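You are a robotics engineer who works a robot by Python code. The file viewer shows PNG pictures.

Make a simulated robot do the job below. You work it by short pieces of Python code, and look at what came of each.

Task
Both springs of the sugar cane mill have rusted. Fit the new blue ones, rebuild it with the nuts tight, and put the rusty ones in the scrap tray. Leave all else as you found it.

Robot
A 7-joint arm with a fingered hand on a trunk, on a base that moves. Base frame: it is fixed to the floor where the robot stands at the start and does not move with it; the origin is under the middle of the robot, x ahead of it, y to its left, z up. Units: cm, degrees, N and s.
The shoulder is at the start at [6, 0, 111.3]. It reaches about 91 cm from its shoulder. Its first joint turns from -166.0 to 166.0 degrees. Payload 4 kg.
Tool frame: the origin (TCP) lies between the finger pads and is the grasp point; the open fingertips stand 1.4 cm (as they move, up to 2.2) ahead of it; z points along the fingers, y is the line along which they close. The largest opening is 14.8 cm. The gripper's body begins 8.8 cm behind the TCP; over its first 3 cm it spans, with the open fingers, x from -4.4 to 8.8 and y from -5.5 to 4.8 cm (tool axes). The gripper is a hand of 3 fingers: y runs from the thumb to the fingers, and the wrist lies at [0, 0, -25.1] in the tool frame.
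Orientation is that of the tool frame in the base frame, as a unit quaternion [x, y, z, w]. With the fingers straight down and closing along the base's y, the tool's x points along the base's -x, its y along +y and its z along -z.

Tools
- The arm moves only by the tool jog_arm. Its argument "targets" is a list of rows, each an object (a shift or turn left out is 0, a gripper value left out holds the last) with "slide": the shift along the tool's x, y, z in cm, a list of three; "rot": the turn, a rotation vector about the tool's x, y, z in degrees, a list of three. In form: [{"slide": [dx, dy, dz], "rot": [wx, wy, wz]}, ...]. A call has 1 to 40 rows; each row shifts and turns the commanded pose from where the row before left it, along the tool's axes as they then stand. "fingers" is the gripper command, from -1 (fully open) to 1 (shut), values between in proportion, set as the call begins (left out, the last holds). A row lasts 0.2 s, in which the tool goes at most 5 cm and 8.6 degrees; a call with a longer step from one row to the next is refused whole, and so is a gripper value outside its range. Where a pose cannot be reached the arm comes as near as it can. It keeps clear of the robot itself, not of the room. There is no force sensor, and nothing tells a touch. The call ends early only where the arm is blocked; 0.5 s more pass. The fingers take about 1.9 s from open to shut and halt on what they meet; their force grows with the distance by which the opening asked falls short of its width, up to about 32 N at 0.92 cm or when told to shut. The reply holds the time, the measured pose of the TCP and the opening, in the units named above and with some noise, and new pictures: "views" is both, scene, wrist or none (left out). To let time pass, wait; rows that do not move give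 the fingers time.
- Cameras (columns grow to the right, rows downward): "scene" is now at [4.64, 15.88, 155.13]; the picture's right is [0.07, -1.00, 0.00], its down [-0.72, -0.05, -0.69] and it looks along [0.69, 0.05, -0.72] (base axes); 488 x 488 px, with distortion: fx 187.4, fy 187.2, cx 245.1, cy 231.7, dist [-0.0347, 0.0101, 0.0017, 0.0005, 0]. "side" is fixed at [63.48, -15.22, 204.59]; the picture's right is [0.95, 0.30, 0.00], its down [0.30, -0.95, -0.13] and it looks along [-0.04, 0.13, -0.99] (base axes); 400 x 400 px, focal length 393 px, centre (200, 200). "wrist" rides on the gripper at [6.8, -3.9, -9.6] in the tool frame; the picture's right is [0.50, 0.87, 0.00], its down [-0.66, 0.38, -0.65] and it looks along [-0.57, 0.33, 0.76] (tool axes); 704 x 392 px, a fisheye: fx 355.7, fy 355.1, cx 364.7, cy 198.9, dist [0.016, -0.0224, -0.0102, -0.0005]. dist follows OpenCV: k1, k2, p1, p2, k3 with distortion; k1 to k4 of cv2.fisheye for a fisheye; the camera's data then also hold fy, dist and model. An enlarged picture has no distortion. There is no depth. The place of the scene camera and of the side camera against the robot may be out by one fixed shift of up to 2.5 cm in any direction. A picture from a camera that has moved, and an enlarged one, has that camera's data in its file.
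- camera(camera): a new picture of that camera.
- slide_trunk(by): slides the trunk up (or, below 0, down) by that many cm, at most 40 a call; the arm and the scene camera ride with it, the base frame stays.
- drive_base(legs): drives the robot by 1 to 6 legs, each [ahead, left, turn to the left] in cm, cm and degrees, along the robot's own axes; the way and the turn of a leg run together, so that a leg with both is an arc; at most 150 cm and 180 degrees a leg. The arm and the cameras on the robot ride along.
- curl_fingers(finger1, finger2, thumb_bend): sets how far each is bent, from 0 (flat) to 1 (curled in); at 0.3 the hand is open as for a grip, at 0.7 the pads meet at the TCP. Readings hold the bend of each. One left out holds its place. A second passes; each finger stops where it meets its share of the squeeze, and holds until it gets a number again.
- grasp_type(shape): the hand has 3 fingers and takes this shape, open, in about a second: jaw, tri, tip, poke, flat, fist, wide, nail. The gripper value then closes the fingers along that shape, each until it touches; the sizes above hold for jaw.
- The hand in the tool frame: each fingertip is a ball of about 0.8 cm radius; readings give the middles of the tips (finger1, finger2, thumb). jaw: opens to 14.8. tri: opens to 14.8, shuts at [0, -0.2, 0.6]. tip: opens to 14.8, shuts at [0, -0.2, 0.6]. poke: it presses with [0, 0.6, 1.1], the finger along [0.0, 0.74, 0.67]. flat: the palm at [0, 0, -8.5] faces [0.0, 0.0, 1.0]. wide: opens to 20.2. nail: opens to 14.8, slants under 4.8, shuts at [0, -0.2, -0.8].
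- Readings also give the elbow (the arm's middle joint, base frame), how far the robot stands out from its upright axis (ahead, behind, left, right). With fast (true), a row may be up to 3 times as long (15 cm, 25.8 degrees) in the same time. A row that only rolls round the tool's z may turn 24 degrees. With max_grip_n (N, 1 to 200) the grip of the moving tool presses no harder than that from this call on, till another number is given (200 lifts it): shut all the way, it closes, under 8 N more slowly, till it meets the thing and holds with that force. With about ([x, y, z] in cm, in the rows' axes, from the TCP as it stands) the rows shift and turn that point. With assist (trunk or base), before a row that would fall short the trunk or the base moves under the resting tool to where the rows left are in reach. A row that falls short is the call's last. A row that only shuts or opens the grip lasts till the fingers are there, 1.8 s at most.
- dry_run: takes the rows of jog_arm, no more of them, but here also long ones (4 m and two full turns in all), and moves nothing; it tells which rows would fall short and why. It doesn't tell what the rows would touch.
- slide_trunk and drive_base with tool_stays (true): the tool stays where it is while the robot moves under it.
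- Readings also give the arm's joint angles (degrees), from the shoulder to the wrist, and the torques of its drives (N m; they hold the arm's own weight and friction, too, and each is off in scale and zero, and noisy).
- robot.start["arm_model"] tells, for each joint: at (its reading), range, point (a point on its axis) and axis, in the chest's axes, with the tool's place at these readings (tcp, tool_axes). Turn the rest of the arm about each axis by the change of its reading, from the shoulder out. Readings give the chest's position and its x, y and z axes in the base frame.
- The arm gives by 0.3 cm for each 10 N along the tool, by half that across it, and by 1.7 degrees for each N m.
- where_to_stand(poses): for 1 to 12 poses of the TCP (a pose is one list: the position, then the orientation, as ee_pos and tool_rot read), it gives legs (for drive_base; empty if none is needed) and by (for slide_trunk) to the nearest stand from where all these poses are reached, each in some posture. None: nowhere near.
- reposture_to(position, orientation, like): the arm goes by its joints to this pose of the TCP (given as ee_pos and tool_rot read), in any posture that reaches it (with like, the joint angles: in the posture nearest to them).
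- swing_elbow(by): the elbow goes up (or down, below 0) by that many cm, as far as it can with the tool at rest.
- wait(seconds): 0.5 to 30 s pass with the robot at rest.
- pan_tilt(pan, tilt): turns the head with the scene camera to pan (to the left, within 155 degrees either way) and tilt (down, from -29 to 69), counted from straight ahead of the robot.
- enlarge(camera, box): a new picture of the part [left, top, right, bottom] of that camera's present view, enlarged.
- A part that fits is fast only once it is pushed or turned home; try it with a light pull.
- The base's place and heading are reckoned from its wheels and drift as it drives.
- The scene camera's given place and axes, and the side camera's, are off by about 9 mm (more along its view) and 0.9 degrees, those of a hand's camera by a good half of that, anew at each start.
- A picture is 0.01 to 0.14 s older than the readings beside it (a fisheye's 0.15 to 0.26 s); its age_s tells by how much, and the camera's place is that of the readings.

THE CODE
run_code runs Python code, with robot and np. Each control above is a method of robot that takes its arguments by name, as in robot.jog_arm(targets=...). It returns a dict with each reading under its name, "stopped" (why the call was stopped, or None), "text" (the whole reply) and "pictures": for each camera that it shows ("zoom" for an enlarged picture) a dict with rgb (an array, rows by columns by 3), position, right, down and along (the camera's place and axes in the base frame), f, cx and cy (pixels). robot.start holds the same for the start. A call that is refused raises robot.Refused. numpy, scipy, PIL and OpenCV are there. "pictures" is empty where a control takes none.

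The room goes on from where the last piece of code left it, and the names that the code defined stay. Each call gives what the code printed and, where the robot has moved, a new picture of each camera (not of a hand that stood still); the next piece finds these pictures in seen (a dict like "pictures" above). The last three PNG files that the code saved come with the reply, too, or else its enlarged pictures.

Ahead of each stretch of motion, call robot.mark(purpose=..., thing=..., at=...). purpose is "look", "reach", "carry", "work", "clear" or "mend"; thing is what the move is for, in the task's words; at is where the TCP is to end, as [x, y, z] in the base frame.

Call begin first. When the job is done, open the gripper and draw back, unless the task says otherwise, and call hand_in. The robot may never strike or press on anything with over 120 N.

Request:
begin()

```text
The code runs in /workdir/runs/start0.
time_s: 0.0
ee_pos: [30.16, -17.22, 127.98]
tool_rot: [0.0, 1.0, 0.0, 0.0]
opening: 14.82
shape: jaw
bend: [0.3, 0.3, 0.3]
fingertips: [[7.07, 4.13, 0.53], [-7.11, 4.06, 0.59], [-0.02, -8.17, 0.58]]
joint angles: [-12.3, -12.7, -37.6, 91.7, -7.8, 98.3, -115.8]
joint torques: [-0.1, -3.36, 1.18, -5.17, 0.04, 0.0, -0.08]
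elbow: [1.98, -2.92, 144.96]
trunk travel left (down, up): [-54.8, 4.2]
robot x, y, heading: [-0.12, 0.29, 0.2]
stands out: [38.4, 28.5, 33.3, 26.3]
chest position: [-0.05, -0.02, 111.15]
chest axes: [[1.0, 0.0, 0.0], [0.0, 1.0, 0.0], [0.0, 0.0, 1.0]]
head pan, tilt: [4.2, 46.0]
at 0 s; pictures: scene, wrist, side
```

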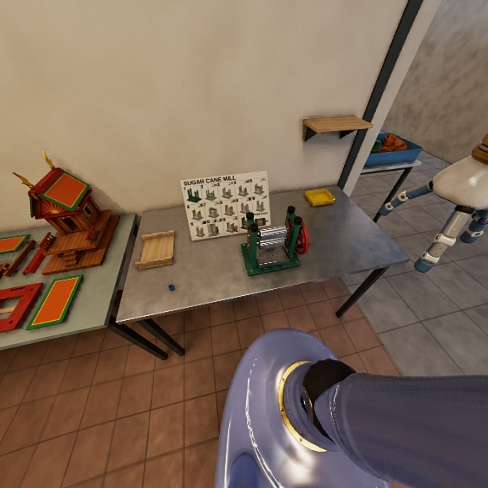

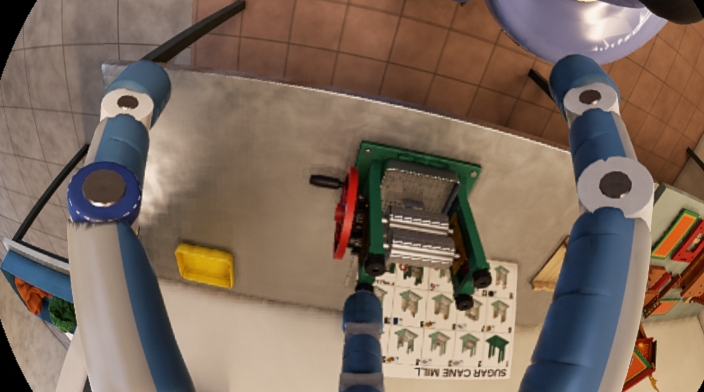

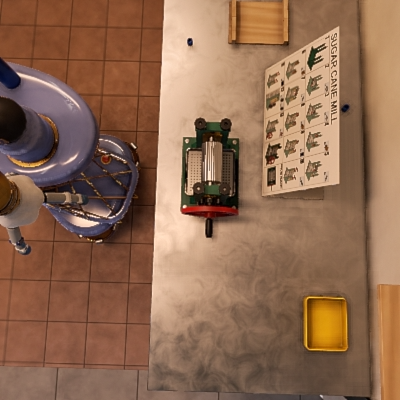

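```python
import numpy as np, cv2
from PIL import Image
print(robot.start.keys())
print(robot.start['arm_model'])
def sv(p,name):
    Image.fromarray(p['rgb'].astype(np.uint8)).save(name)
r=robot.enlarge(camera='scene',box=[175,160,275,245])
print(r['text'])
print({k:(v if k!='rgb' else v.shape) for k,v in r['pictures']['zoom'].items()})
sv(r['pictures']['zoom'],'a.png')
r=robot.enlarge(camera='scene',box=[232,195,322,285])
sv(r['pictures']['zoom'],'b.png')
r=robot.enlarge(camera='side',box=[160,105,270,245])
sv(r['pictures']['zoom'],'c.png')
```

```text
dict_keys(['stopped', 'text', 'time_s', 'ee_pos', 'tool_rot', 'opening', 'shape', 'bend', 'fingertips', 'joint angles', 'joint torques', 'elbow', 'trunk travel left (down, up)', 'robot x, y, heading', 'stands out', 'chest position', 'chest axes', 'head pan, tilt', 'pictures', 'arm_model'])
{'at': [-12.27, -12.66, -37.57, 91.71, -7.76, 98.31, -115.75], 'range': [[-164.0, 164.0], [-84.0, 118.0], [-147.0, 147.0], [2.0, 147.0], [-164.0, 164.0], [-115.0, 115.0], [-172.0, 172.0]], 'point': [[6.0, 0.0, -16.17], [6.0, 0.0, 0.02], [3.84, -0.47, 9.87], [2.03, -3.15, 33.5], [10.56, -7.81, 38.57], [30.16, -17.27, 41.75], [30.16, -17.27, 34.75]], 'axis': [[0.0, 0.0, -1.0], [-0.2126, 0.9771, 0.0], [-0.2142, -0.0466, 0.9757], [0.4128, 0.9009, 0.1337], [0.8913, -0.4298, 0.1445], [0.4344, 0.9007, 0.0], [0.0, 0.0, -1.0]], 'slides': [False, False, False, False, False, False, False], 'tcp': [30.16, -17.27, 16.68], 'tool_axes': [[-1.0, -0.0001, 0.0], [-0.0001, 1.0, 0.0], [0.0, 0.0, -1.0]]}
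4.83 times; it has an f, cx and cy of its own
{'position': array([  4.64,  15.88, 155.13]), 'right': array([ 0.0735, -0.9973,  0.    ]), 'down': array([-0.718 , -0.0529, -0.6941]), 'along': array([ 0.6922,  0.051 , -0.7199]), 'f': 905.0, 'cx': 342.5, 'cy': 387.3, 'age_s': 0.031, 'rgb': (488, 488, 3)}
at 0 s; pictures: a.png, b.png, c.png
```

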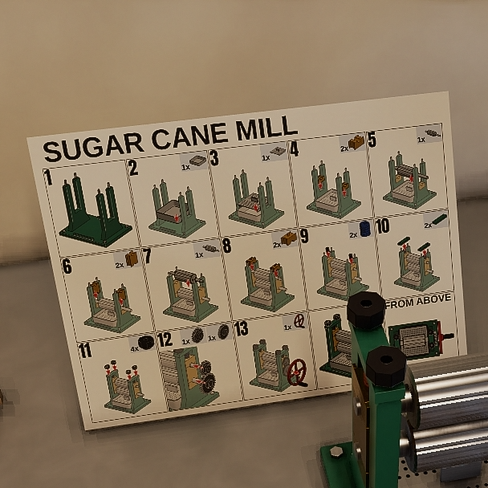

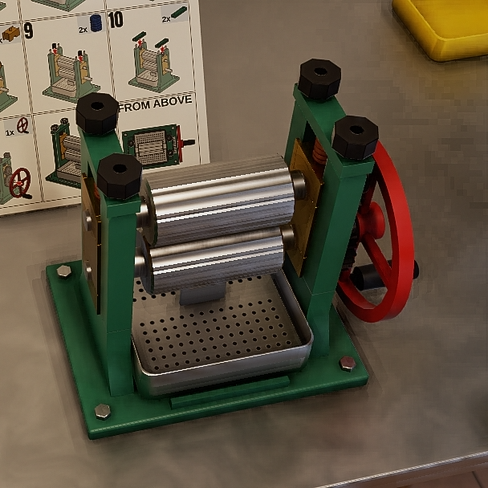

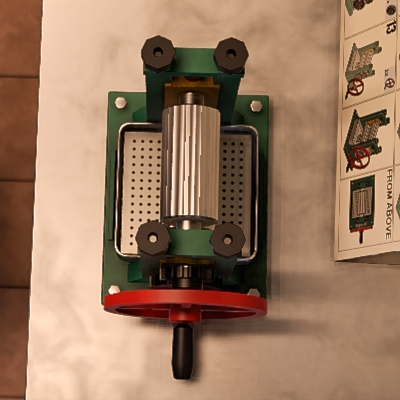

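```python
def zoom(cam,box,name,scale=1):
    r=robot.enlarge(camera=cam,box=box)
    p=r['pictures']['zoom']
    im=Image.fromarray(p['rgb'].astype(np.uint8))
    if scale!=1: im=im.resize((int(im.width*scale),int(im.height*scale)),Image.LANCZOS)
    im.save(name)
    return p
p=zoom('scene',[215,185,275,235],'a.png',2)
p=zoom('side',[258,20,348,110],'b.png',2)
p=zoom('side',[255,105,345,200],'c.png',2)
```

```text
at 0 s; pictures: a.png, b.png, c.png
```

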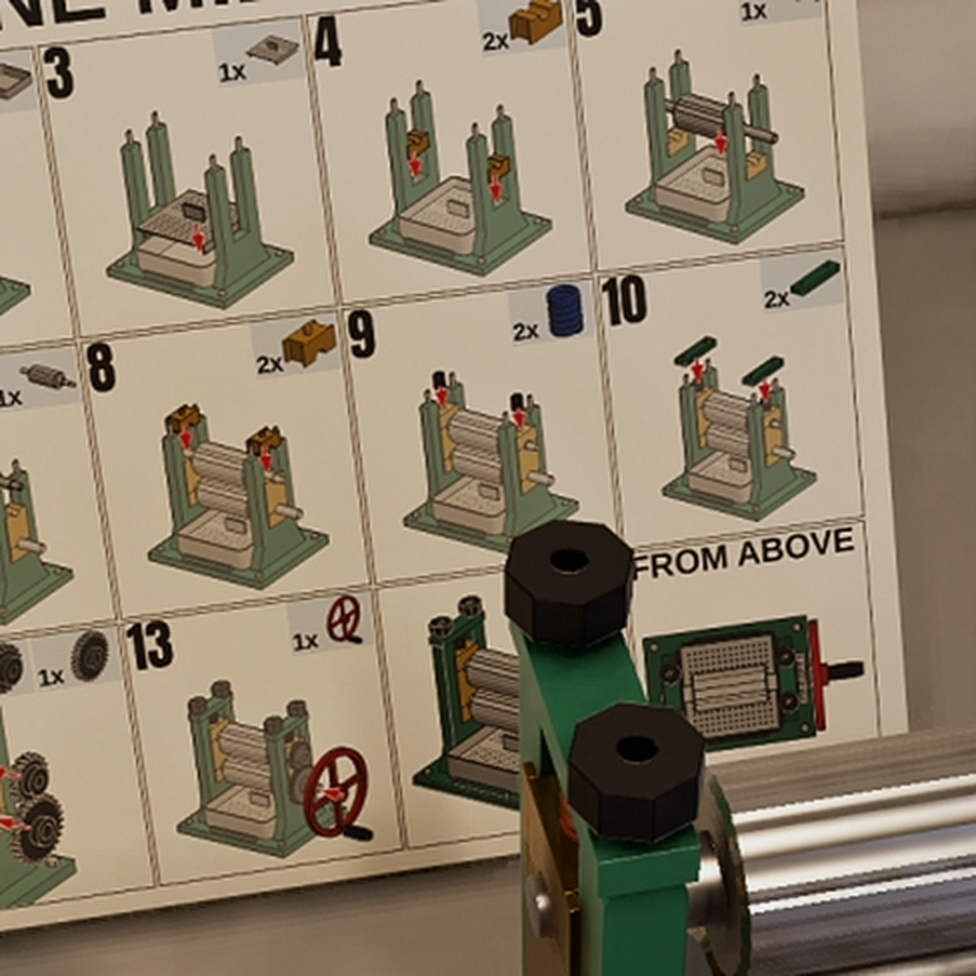

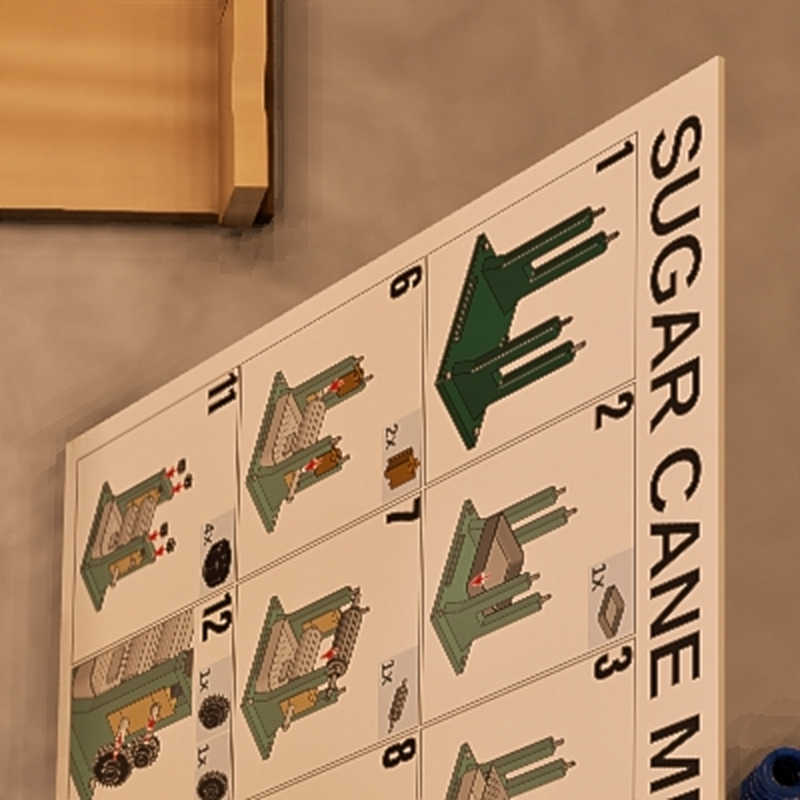

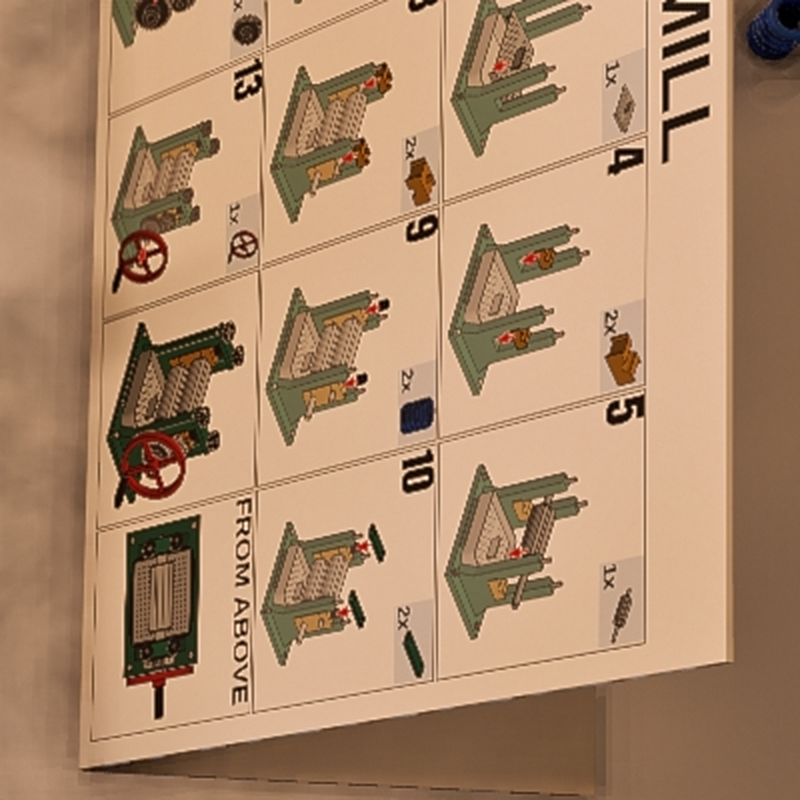

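```python
def zoom2(cam,box,name=None,scale=1):
    r=robot.enlarge(camera=cam,box=box)
    p=r['pictures']['zoom']
    if name:
        im=Image.fromarray(p['rgb'].astype(np.uint8))
        if scale!=1: im=im.resize((int(im.width*scale),int(im.height*scale)),Image.LANCZOS)
        im.save(name)
    return p
pS1=zoom2('side',[157,10,223,76],'a.png',2)
pS2=zoom2('side',[312,75,378,141],'b.png',2)
pC1=zoom2('scene',[120,220,200,300],'c.png',2)
for p in (pS1,pS2,pC1): print({k:(v if k!='rgb' else v.shape) for k,v in p.items()})
```

```text
{'position': array([ 63.48, -15.22, 204.59]), 'right': array([0.9536, 0.301 , 0.    ]), 'down': array([ 0.2983, -0.9452, -0.1329]), 'along': array([-0.04  ,  0.1267, -0.9911]), 'f': 2380.6, 'cx': 260.6, 'cy': 1151.5, 'age_s': 0.016, 'rgb': (400, 400, 3)}
{'position': array([ 63.48, -15.22, 204.59]), 'right': array([0.9536, 0.301 , 0.    ]), 'down': array([ 0.2983, -0.9452, -0.1329]), 'along': array([-0.04  ,  0.1267, -0.9911]), 'f': 2380.6, 'cx': -678.8, 'cy': 757.6, 'age_s': 0.016, 'rgb': (400, 400, 3)}
{'position': array([  4.64,  15.88, 155.13]), 'right': array([ 0.0735, -0.9973,  0.    ]), 'down': array([-0.718 , -0.0529, -0.6941]), 'along': array([ 0.6922,  0.051 , -0.7199]), 'f': 1115.4, 'cx': 757.3, 'cy': 73.2, 'age_s': 0.031, 'rgb': (488, 488, 3)}
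at 0 s; pictures: a.png, b.png, c.png
```

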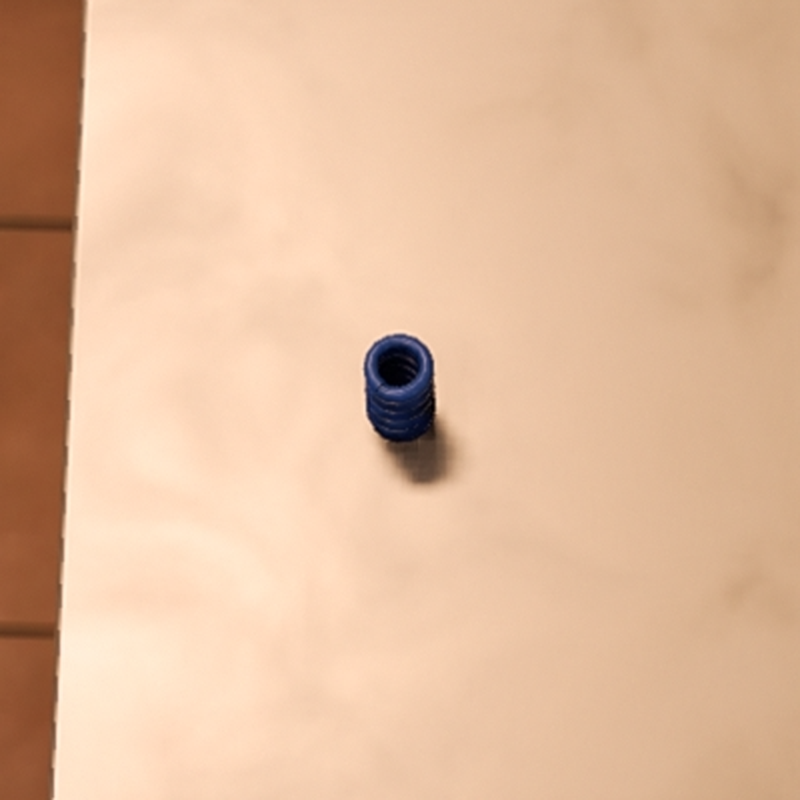

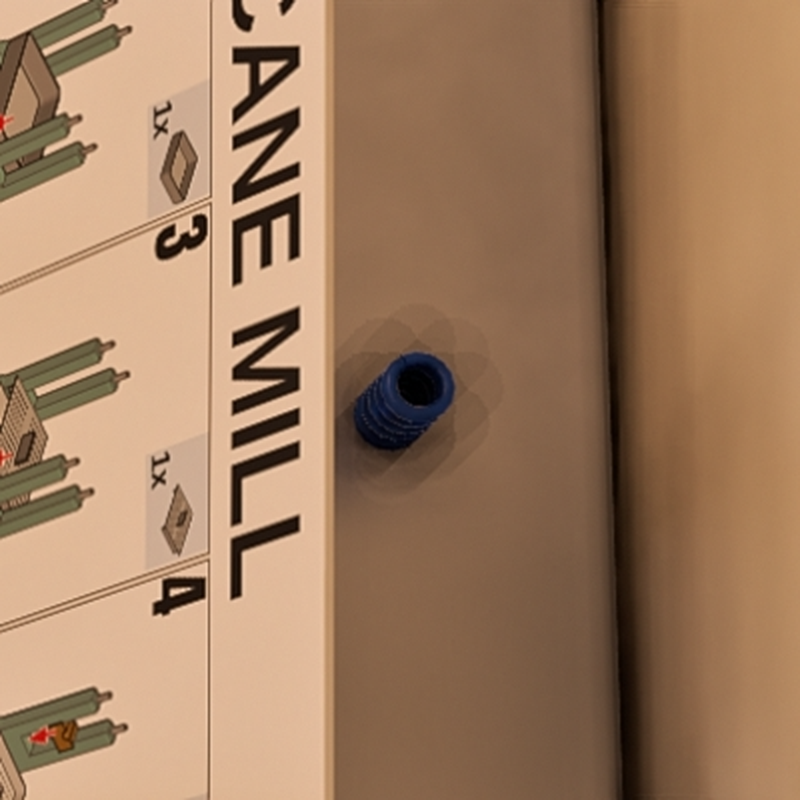

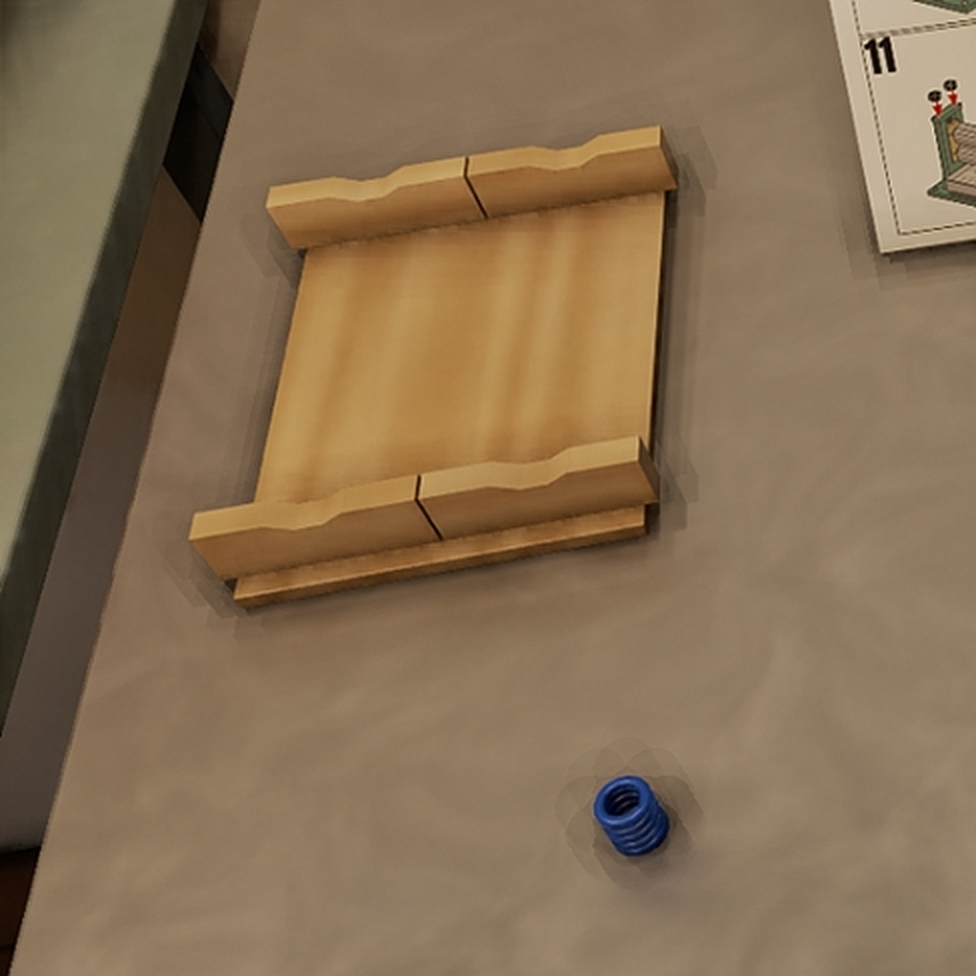

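```python
pSm=zoom2('side',[185,112,251,178],'a.png',2)
pSm2=zoom2('side',[175,160,241,226],'b.png',2)
pWm=zoom2('wrist',[330,150,510,330],'c.png',2)
for p in (pSm,pSm2,pWm): print({k:(v if k!='rgb' else v.shape) for k,v in p.items()})
```

```text
{'position': array([ 63.48, -15.22, 204.59]), 'right': array([0.9536, 0.301 , 0.    ]), 'down': array([ 0.2983, -0.9452, -0.1329]), 'along': array([-0.04  ,  0.1267, -0.9911]), 'f': 2380.6, 'cx': 90.9, 'cy': 533.3, 'age_s': 0.016, 'rgb': (400, 400, 3)}
{'position': array([ 63.48, -15.22, 204.59]), 'right': array([0.9536, 0.301 , 0.    ]), 'down': array([ 0.2983, -0.9452, -0.1329]), 'along': array([-0.04  ,  0.1267, -0.9911]), 'f': 2380.6, 'cx': 151.5, 'cy': 242.4, 'age_s': 0.016, 'rgb': (400, 400, 3)}
{'position': array([ 23.33, -21.09, 137.55]), 'right': array([-0.4998,  0.8661,  0.0009]), 'down': array([0.6565, 0.3781, 0.6527]), 'along': array([ 0.565 ,  0.3269, -0.7575]), 'f': 1264.6, 'cx': 129.5, 'cy': 185.2, 'age_s': 0.178, 'rgb': (704, 704, 3)}
at 0 s; pictures: a.png, b.png, c.png
```

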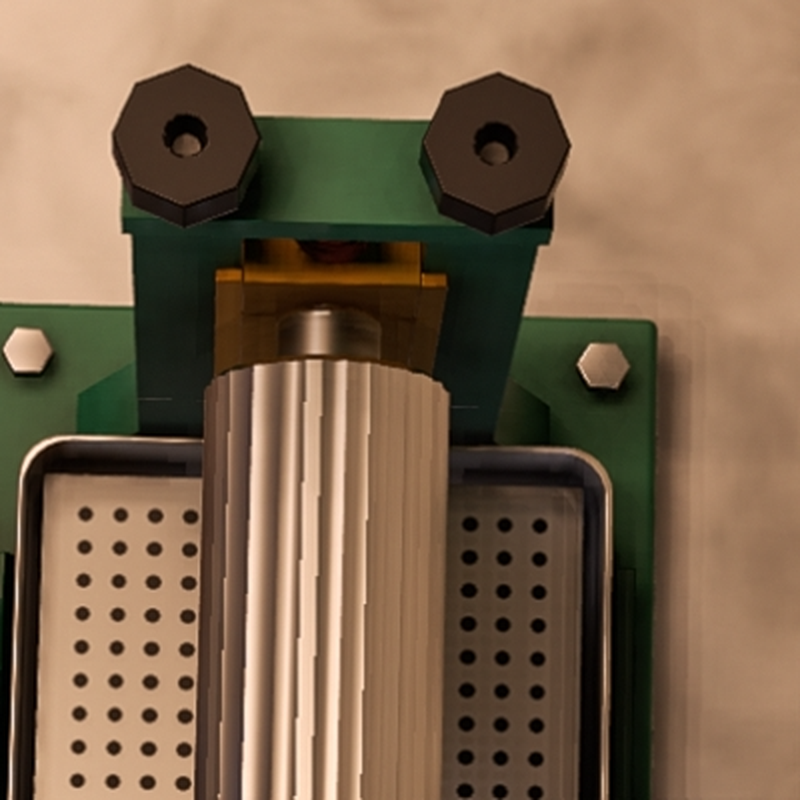

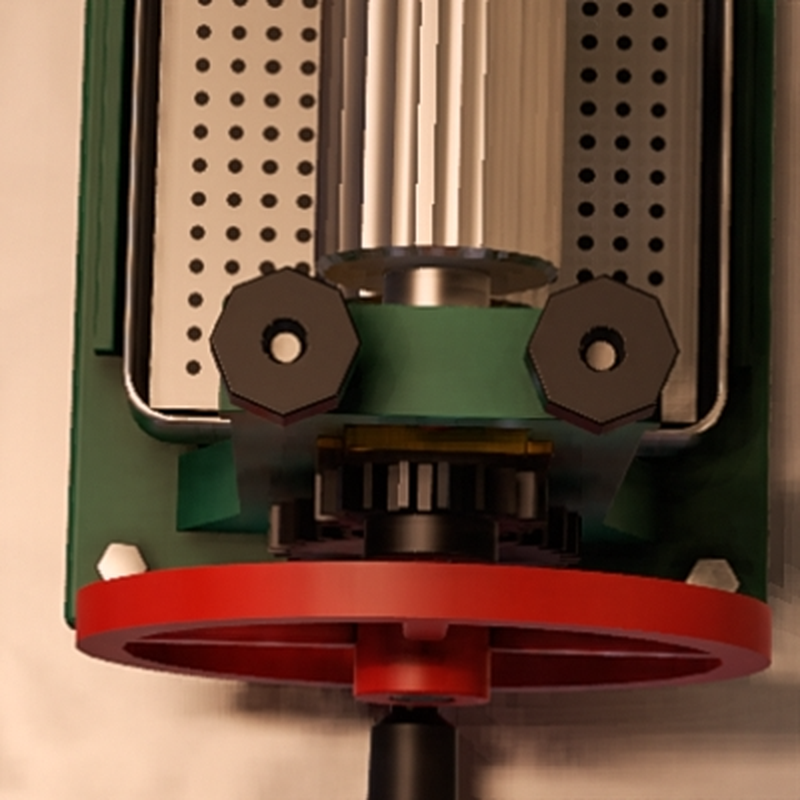

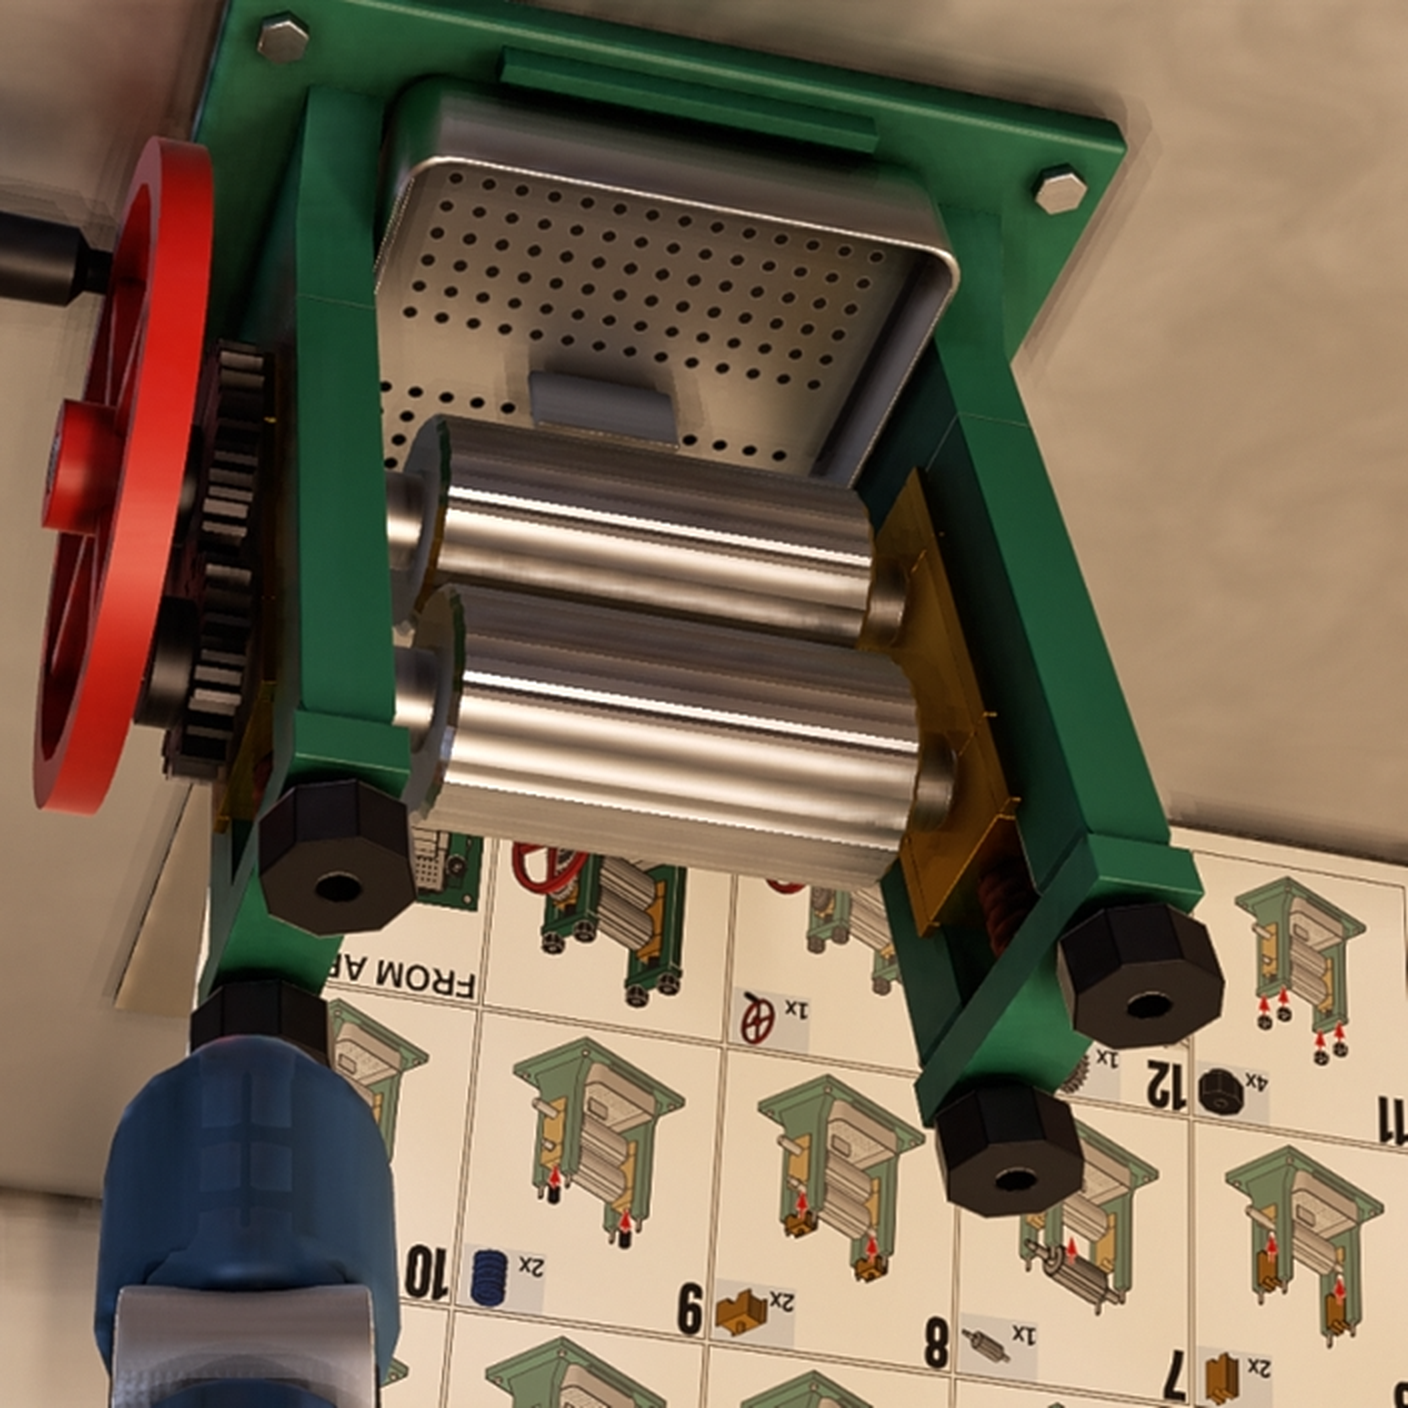

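```python
pCm=zoom2('scene',[235,205,285,255],'a.png',2)
pCm2=zoom2('scene',[270,200,320,250],'b.png',2)
pCm3=zoom2('scene',[232,195,322,285],'c.png',2)
for p in (pCm,pCm2,pCm3): print({k:(v if k!='rgb' else v.shape) for k,v in p.items()})
```

```text
{'position': array([  4.64,  15.88, 155.13]), 'right': array([ 0.0735, -0.9973,  0.    ]), 'down': array([-0.718 , -0.0529, -0.6941]), 'along': array([ 0.6922,  0.051 , -0.7199]), 'f': 1824.1, 'cx': 98.6, 'cy': 260.8, 'age_s': 0.031, 'rgb': (488, 488, 3)}
{'position': array([  4.64,  15.88, 155.13]), 'right': array([ 0.0735, -0.9973,  0.    ]), 'down': array([-0.718 , -0.0529, -0.6941]), 'along': array([ 0.6922,  0.051 , -0.7199]), 'f': 1811.6, 'cx': -240.7, 'cy': 310.0, 'age_s': 0.031, 'rgb': (488, 488, 3)}
{'position': array([  4.64,  15.88, 155.13]), 'right': array([ 0.0735, -0.9973,  0.    ]), 'down': array([-0.718 , -0.0529, -0.6941]), 'along': array([ 0.6922,  0.051 , -0.7199]), 'f': 1008.3, 'cx': 70.9, 'cy': 199.4, 'age_s': 0.031, 'rgb': (488, 488, 3)}
at 0 s; pictures: a.png, b.png, c.png
```

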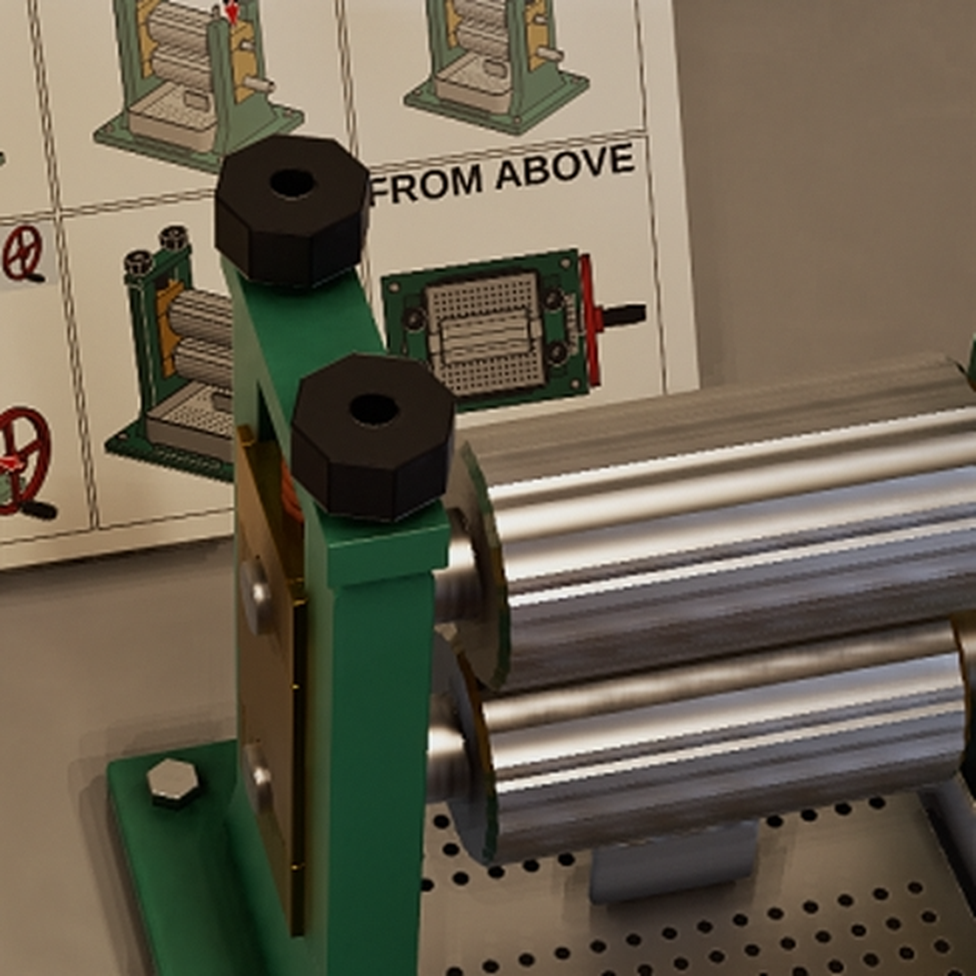

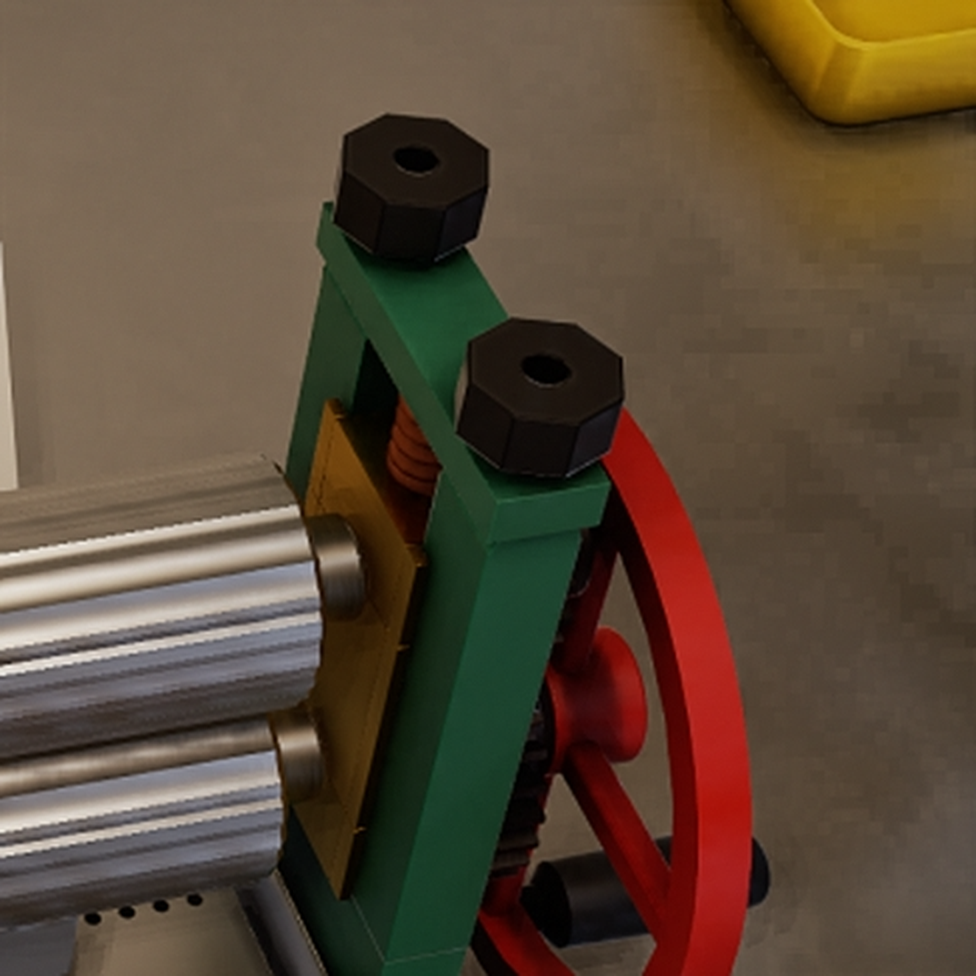

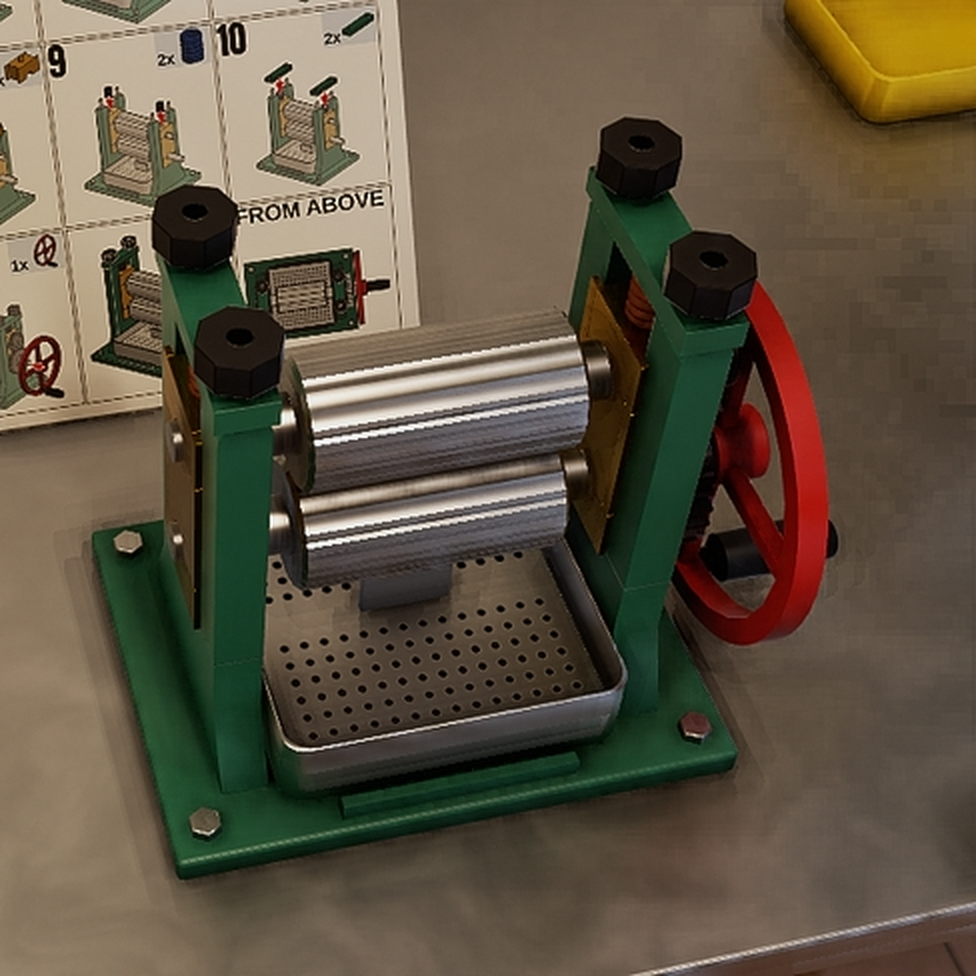

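```python
from scipy.spatial.transform import Rotation as Rot
from scipy.optimize import least_squares
np.set_printoptions(precision=2,suppress=True,linewidth=150)
def ray(p,uv,s=1):
    u=(uv[0]+0.5)/s-0.5; v=(uv[1]+0.5)/s-0.5
    d=np.array(p['along'])+np.array(p['right'])*(u-p['cx'])/p['f']+np.array(p['down'])*(v-p['cy'])/p['f']
    return np.array(p['position'],float),d/np.linalg.norm(d)
def tri(rays):
    A=np.zeros((3,3));b=np.zeros(3)
    for o,d in rays:
        M=np.eye(3)-np.outer(d,d);A+=M;b+=M@o
    x=np.linalg.solve(A,b)
    return x,np.array([np.linalg.norm(np.cross(x-o,d)) for o,d in rays])
def onz(r,z):
    o,d=r; return o+d*(z-o[2])/d[2]
obs={
'LN':[(pSm,(186,135)),(pCm,(374,409)),(pWm,(1149,1005))],
'LF':[(pSm,(495,143)),(pCm,(292,181)),(pWm,(1016,1180))],
'RN':[(pSm2,(285,339)),(pCm2,(546,369)),(pWm,(338,886))],
'RF':[(pSm2,(603,347)),(pCm2,(415,158))],
'bLN':[(pSm,(28,350)),(pCm3,(205,822)),(pWm,(1061,190))],
'bLF':[(pSm,(603,366)),(pCm3,(128,542))],
'bRN':[(pSm2,(122,563)),(pCm3,(695,724)),(pWm,(283,38))],
's1':[(pS1,(399,365)),(pC1,(624,799))]}
for k,v in obs.items():
    rs=[ray(p,uv,2) for p,uv in v]
    print(k,*tri(rs))
    if len(rs)==3:
        print('   SC',*tri(rs[:2]),' SW',*tri([rs[0],rs[2]]),' CW',*tri(rs[1:]))
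```

```text
LN [ 53.15  16.45 106.99] [0.46 0.74 1.07]
   SC [ 53.65  16.18 107.46] [0. 0.]  SW [ 53.13  17.15 105.82] [0.54 0.54]  CW [ 52.23  16.13 107.73] [0.79 0.79]
LF [ 59.48  18.33 107.05] [0.48 0.72 1.07]
   SC [ 59.95  18.02 107.51] [0.06 0.06]  SW [ 59.52  18.98 105.97] [0.58 0.58]  CW [ 58.44  18.02 107.8 ] [0.78 0.78]
RN [ 58.     0.05 107.11] [0.25 0.82 0.98]
   SC [ 58.29  -0.11 107.91] [0.04 0.04]  SW [ 58.07   0.5  105.85] [0.28 0.28]  CW [ 57.25  -0.03 107.68] [0.84 0.84]
RF [ 64.59   1.74 107.93] [0.02 0.02]
bLN [48.51 16.95 84.12] [0.6  0.74 1.23]
   SC [49.11 16.73 84.47] [0.13 0.13]  SW [48.47 18.02 82.  ] [0.61 0.61]  CW [47.37 16.42 85.69] [0.79 0.79]
bLF [63.51 20.9  84.5 ] [0.03 0.03]
bRN [54.4  -3.24 84.5 ] [0.45 0.82 1.13]
   SC [54.83 -3.37 85.29] [0.15 0.15]  SW [54.56 -2.64 82.12] [0.3 0.3]  CW [53.21 -3.35 86.04] [0.83 0.83]
s1 [39.55 49.43 84.08] [0.13 0.13]
at 0 s; pictures: none, as the robot has not moved
```

```python
pSa=zoom2('side',[0,0,400,400],'a.png',3)
pCa=zoom2('scene',[100,100,420,420],'b.png',2.5)
pCb=zoom2('scene',[175,160,275,245],'c.png',2)
```

```text
at 0 s; pictures: a.png, b.png, c.png
```

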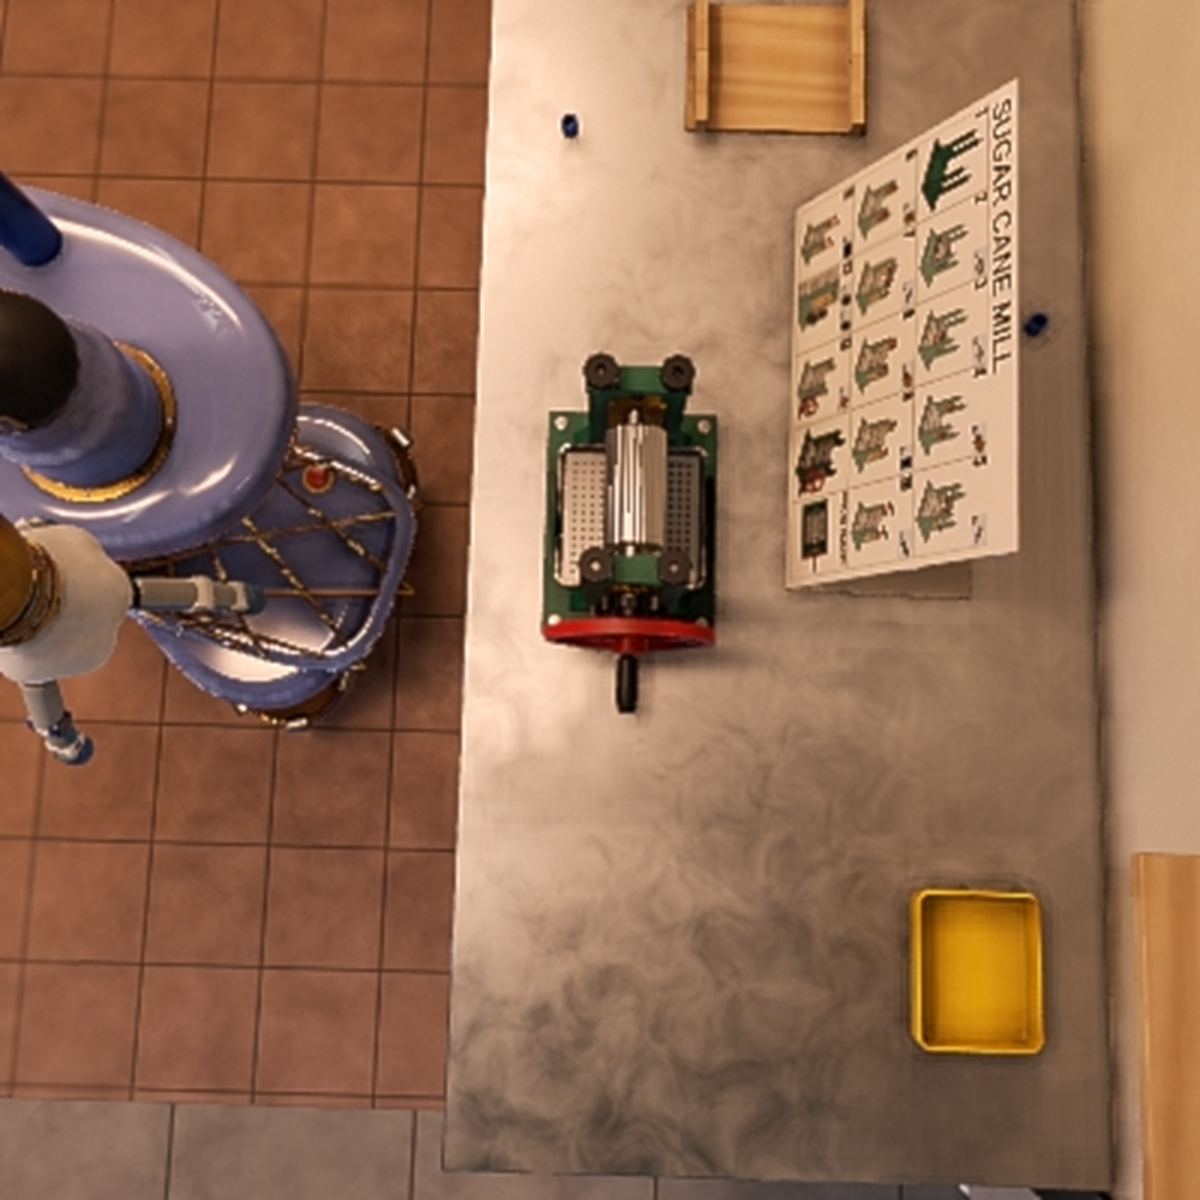

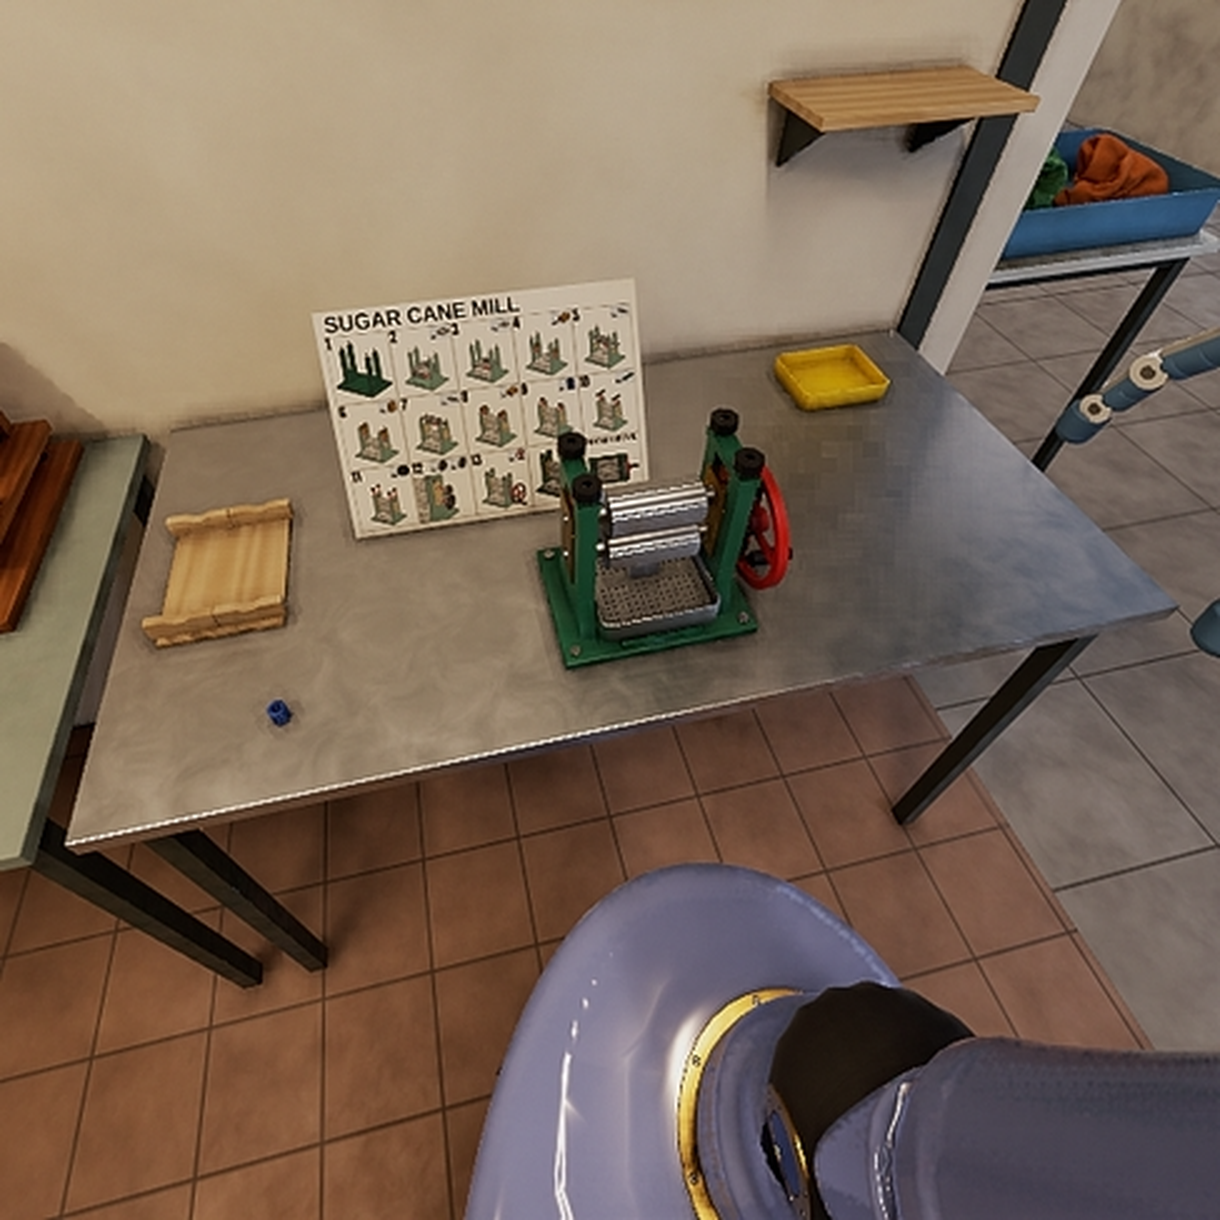

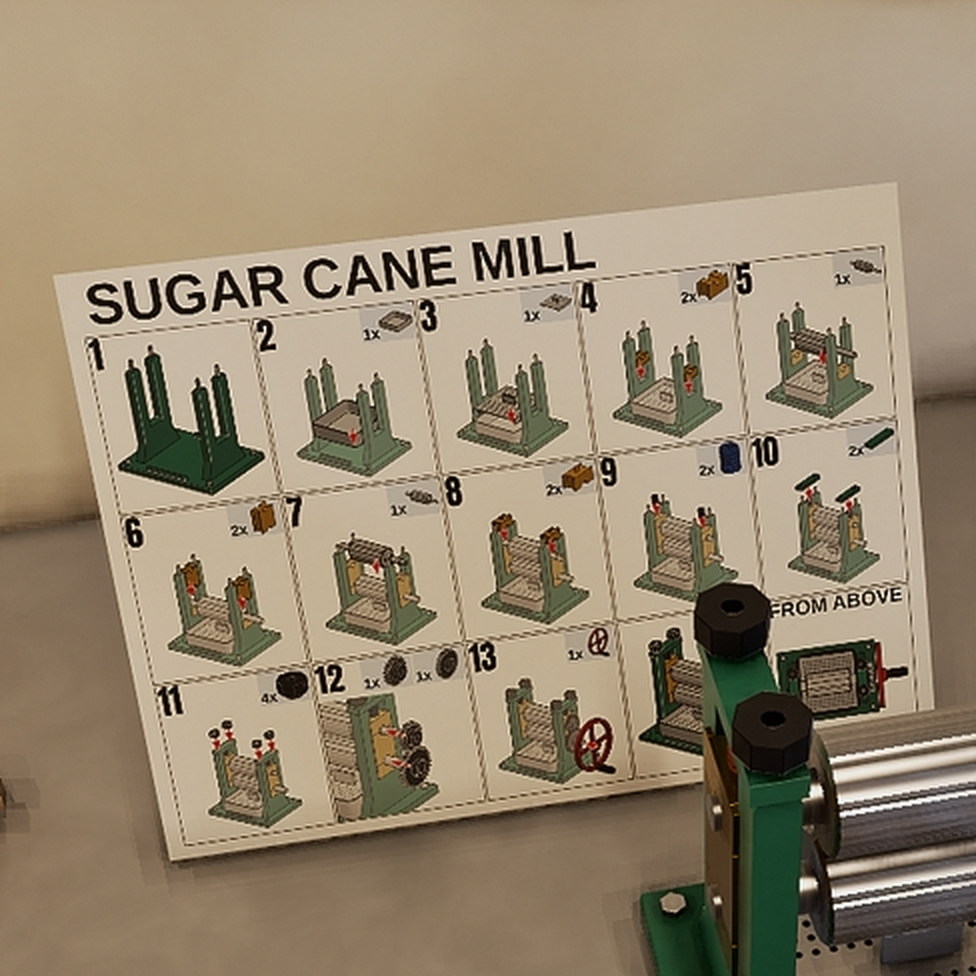

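```python
def T2(a,b): 
    x,e=tri([ray(pSa,a,3),ray(pCa,b,2.5)]); return x,e
print('card TL',*T2((1017,78),(311,313)))
print('card TR',*T2((1017,551),(634,279)))
print('card BL',*T2((794,209),(357,538)))
print('table FR',*T2((443,1168),(1178,607)))
print('table BR',*T2((1113,1190),(890,331)))
print('tray',*T2((912,890),(803,392)),*T2((1044,1050),(856,344)))
print('shelf',*T2((1134,855),(820,126)))
zt=81.6
for n,uv in dict(tFL=(492,2),tFM=(470,600),tBL=(1078,2),tBM=(1093,400),tBM2=(1100,700),cardBR=(786,589),cardback=(971,598),rackA=(686,131),rackB=(866,131),tray=(977,971)).items():
    print(n,onz(ray(pSa,uv,3),zt))
print('FL corner',onz(ray(pCa,(67,845),2.5),zt),'BL',onz(ray(pCa,(168,430),2.5),zt))
print('s2 top',onz(ray(pS2,(419,385),2),84.3),'s2 bot',onz(ray(pS2,(388,417),2),81.6))
print('s1 top',onz(ray(pS1,(399,365),2),84.2),'s1 bot',onz(ray(pS1,(401,409),2),81.5))
```

```text
card TL [ 80.35  52.02 108.93] [0.23 0.23]
card TR [ 90.94  11.34 109.56] [0.23 0.23]
card BL [65.65 47.67 83.13] [0.01 0.01]
table FR [ 60.63 -57.18  84.79] [0.15 0.15]
table BR [123.49 -39.42  83.72] [0.41 0.41]
tray [ 96.03 -17.5   88.63] [0.69 0.69] [111.8  -28.71  88.07] [0.04 0.04]
shelf [ 98.66 -10.21 126.31] [0.51 0.51]
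tFL [26.21 61.93 81.6 ]
tFM [45.33 -3.55 81.6 ]
tBL [89.37 81.86 81.6 ]
tBM [102.5   37.31  81.6 ]
tBM2 [111.2    6.22  81.6 ]
cardBR [76.74  7.59 81.6 ]
cardback [95.59 12.54 81.6 ]
rackA [51.66 53.66 81.6 ]
rackB [70.75 59.69 81.6 ]
tray [106.1  -24.04  81.6 ]
FL corner [24.66 66.25 81.6 ] BL [87.9  85.78 81.6 ]
s2 top [94.18 42.88 84.3 ] s2 bot [94.3  43.06 81.6 ]
s1 top [39.58 49.51 84.2 ] s1 bot [39.49 49.74 81.5 ]
at 0 s; pictures: none, as the robot has not moved
```

```python
th=np.radians(15.5)
E=np.array([np.cos(th),np.sin(th),0]);L=np.array([-np.sin(th),np.cos(th),0]);Z=np.array([0,0,1.])
def Rdown(yaw):
    return Rot.from_euler('z',yaw,degrees=True)*Rot.from_quat([0,1,0,0])
s2=np.array([93.5,42.5,84.0])
for tilt in (0,10,20,30,40):
  for yaw in (15.5+90,15.5-90):
    R=Rot.from_rotvec(-L*np.radians(tilt))*Rdown(yaw)
    try:
        r=robot.where_to_stand(poses=[list(s2)+list(R.as_quat())])
        print(tilt,yaw,R.apply([0,0,1]),r['text'])
    except robot.Refused as e: print(tilt,yaw,e)
p=zoom2('side',[0,150,120,270],'a.png',2);pSh=p
p=zoom2('scene',[368,140,488,280],'b.png',2);pCh=p
p=zoom2('wrist',[450,0,704,150],'c.png',1.5)
```

```text
0 105.5 [ 0.  0. -1.] legs: [[37.5, 30.0, 0.0], [0.0, 0.0, 30.0]]
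by: 0.0
0 -74.5 [ 0.  0. -1.] legs: [[37.5, 30.0, 0.0], [0.0, 0.0, 30.0]]
by: 0.0
10 105.5 [ 0.17  0.05 -0.98] legs: [[30.0, 30.0, 0.0]]
by: 0.0
10 -74.5 [ 0.17  0.05 -0.98] legs: [[30.0, 30.0, 0.0]]
by: 0.0
20 105.5 [ 0.33  0.09 -0.94] legs: [[30.0, 30.0, 0.0]]
by: 0.0
20 -74.5 [ 0.33  0.09 -0.94] legs: [[30.0, 30.0, 0.0]]
by: 0.0
30 105.5 [ 0.48  0.13 -0.87] legs: [[30.0, 30.0, 0.0]]
by: 0.0
30 -74.5 [ 0.48  0.13 -0.87] legs: [[30.0, 30.0, 0.0]]
by: 0.0
40 105.5 [ 0.62  0.17 -0.77] legs: [[22.5, 22.5, 0.0]]
by: 0.0
40 -74.5 [ 0.62  0.17 -0.77] legs: [[22.5, 22.5, 0.0]]
by: 0.0
at 0 s; pictures: scene, wrist, side, a.png, b.png, c.png
```

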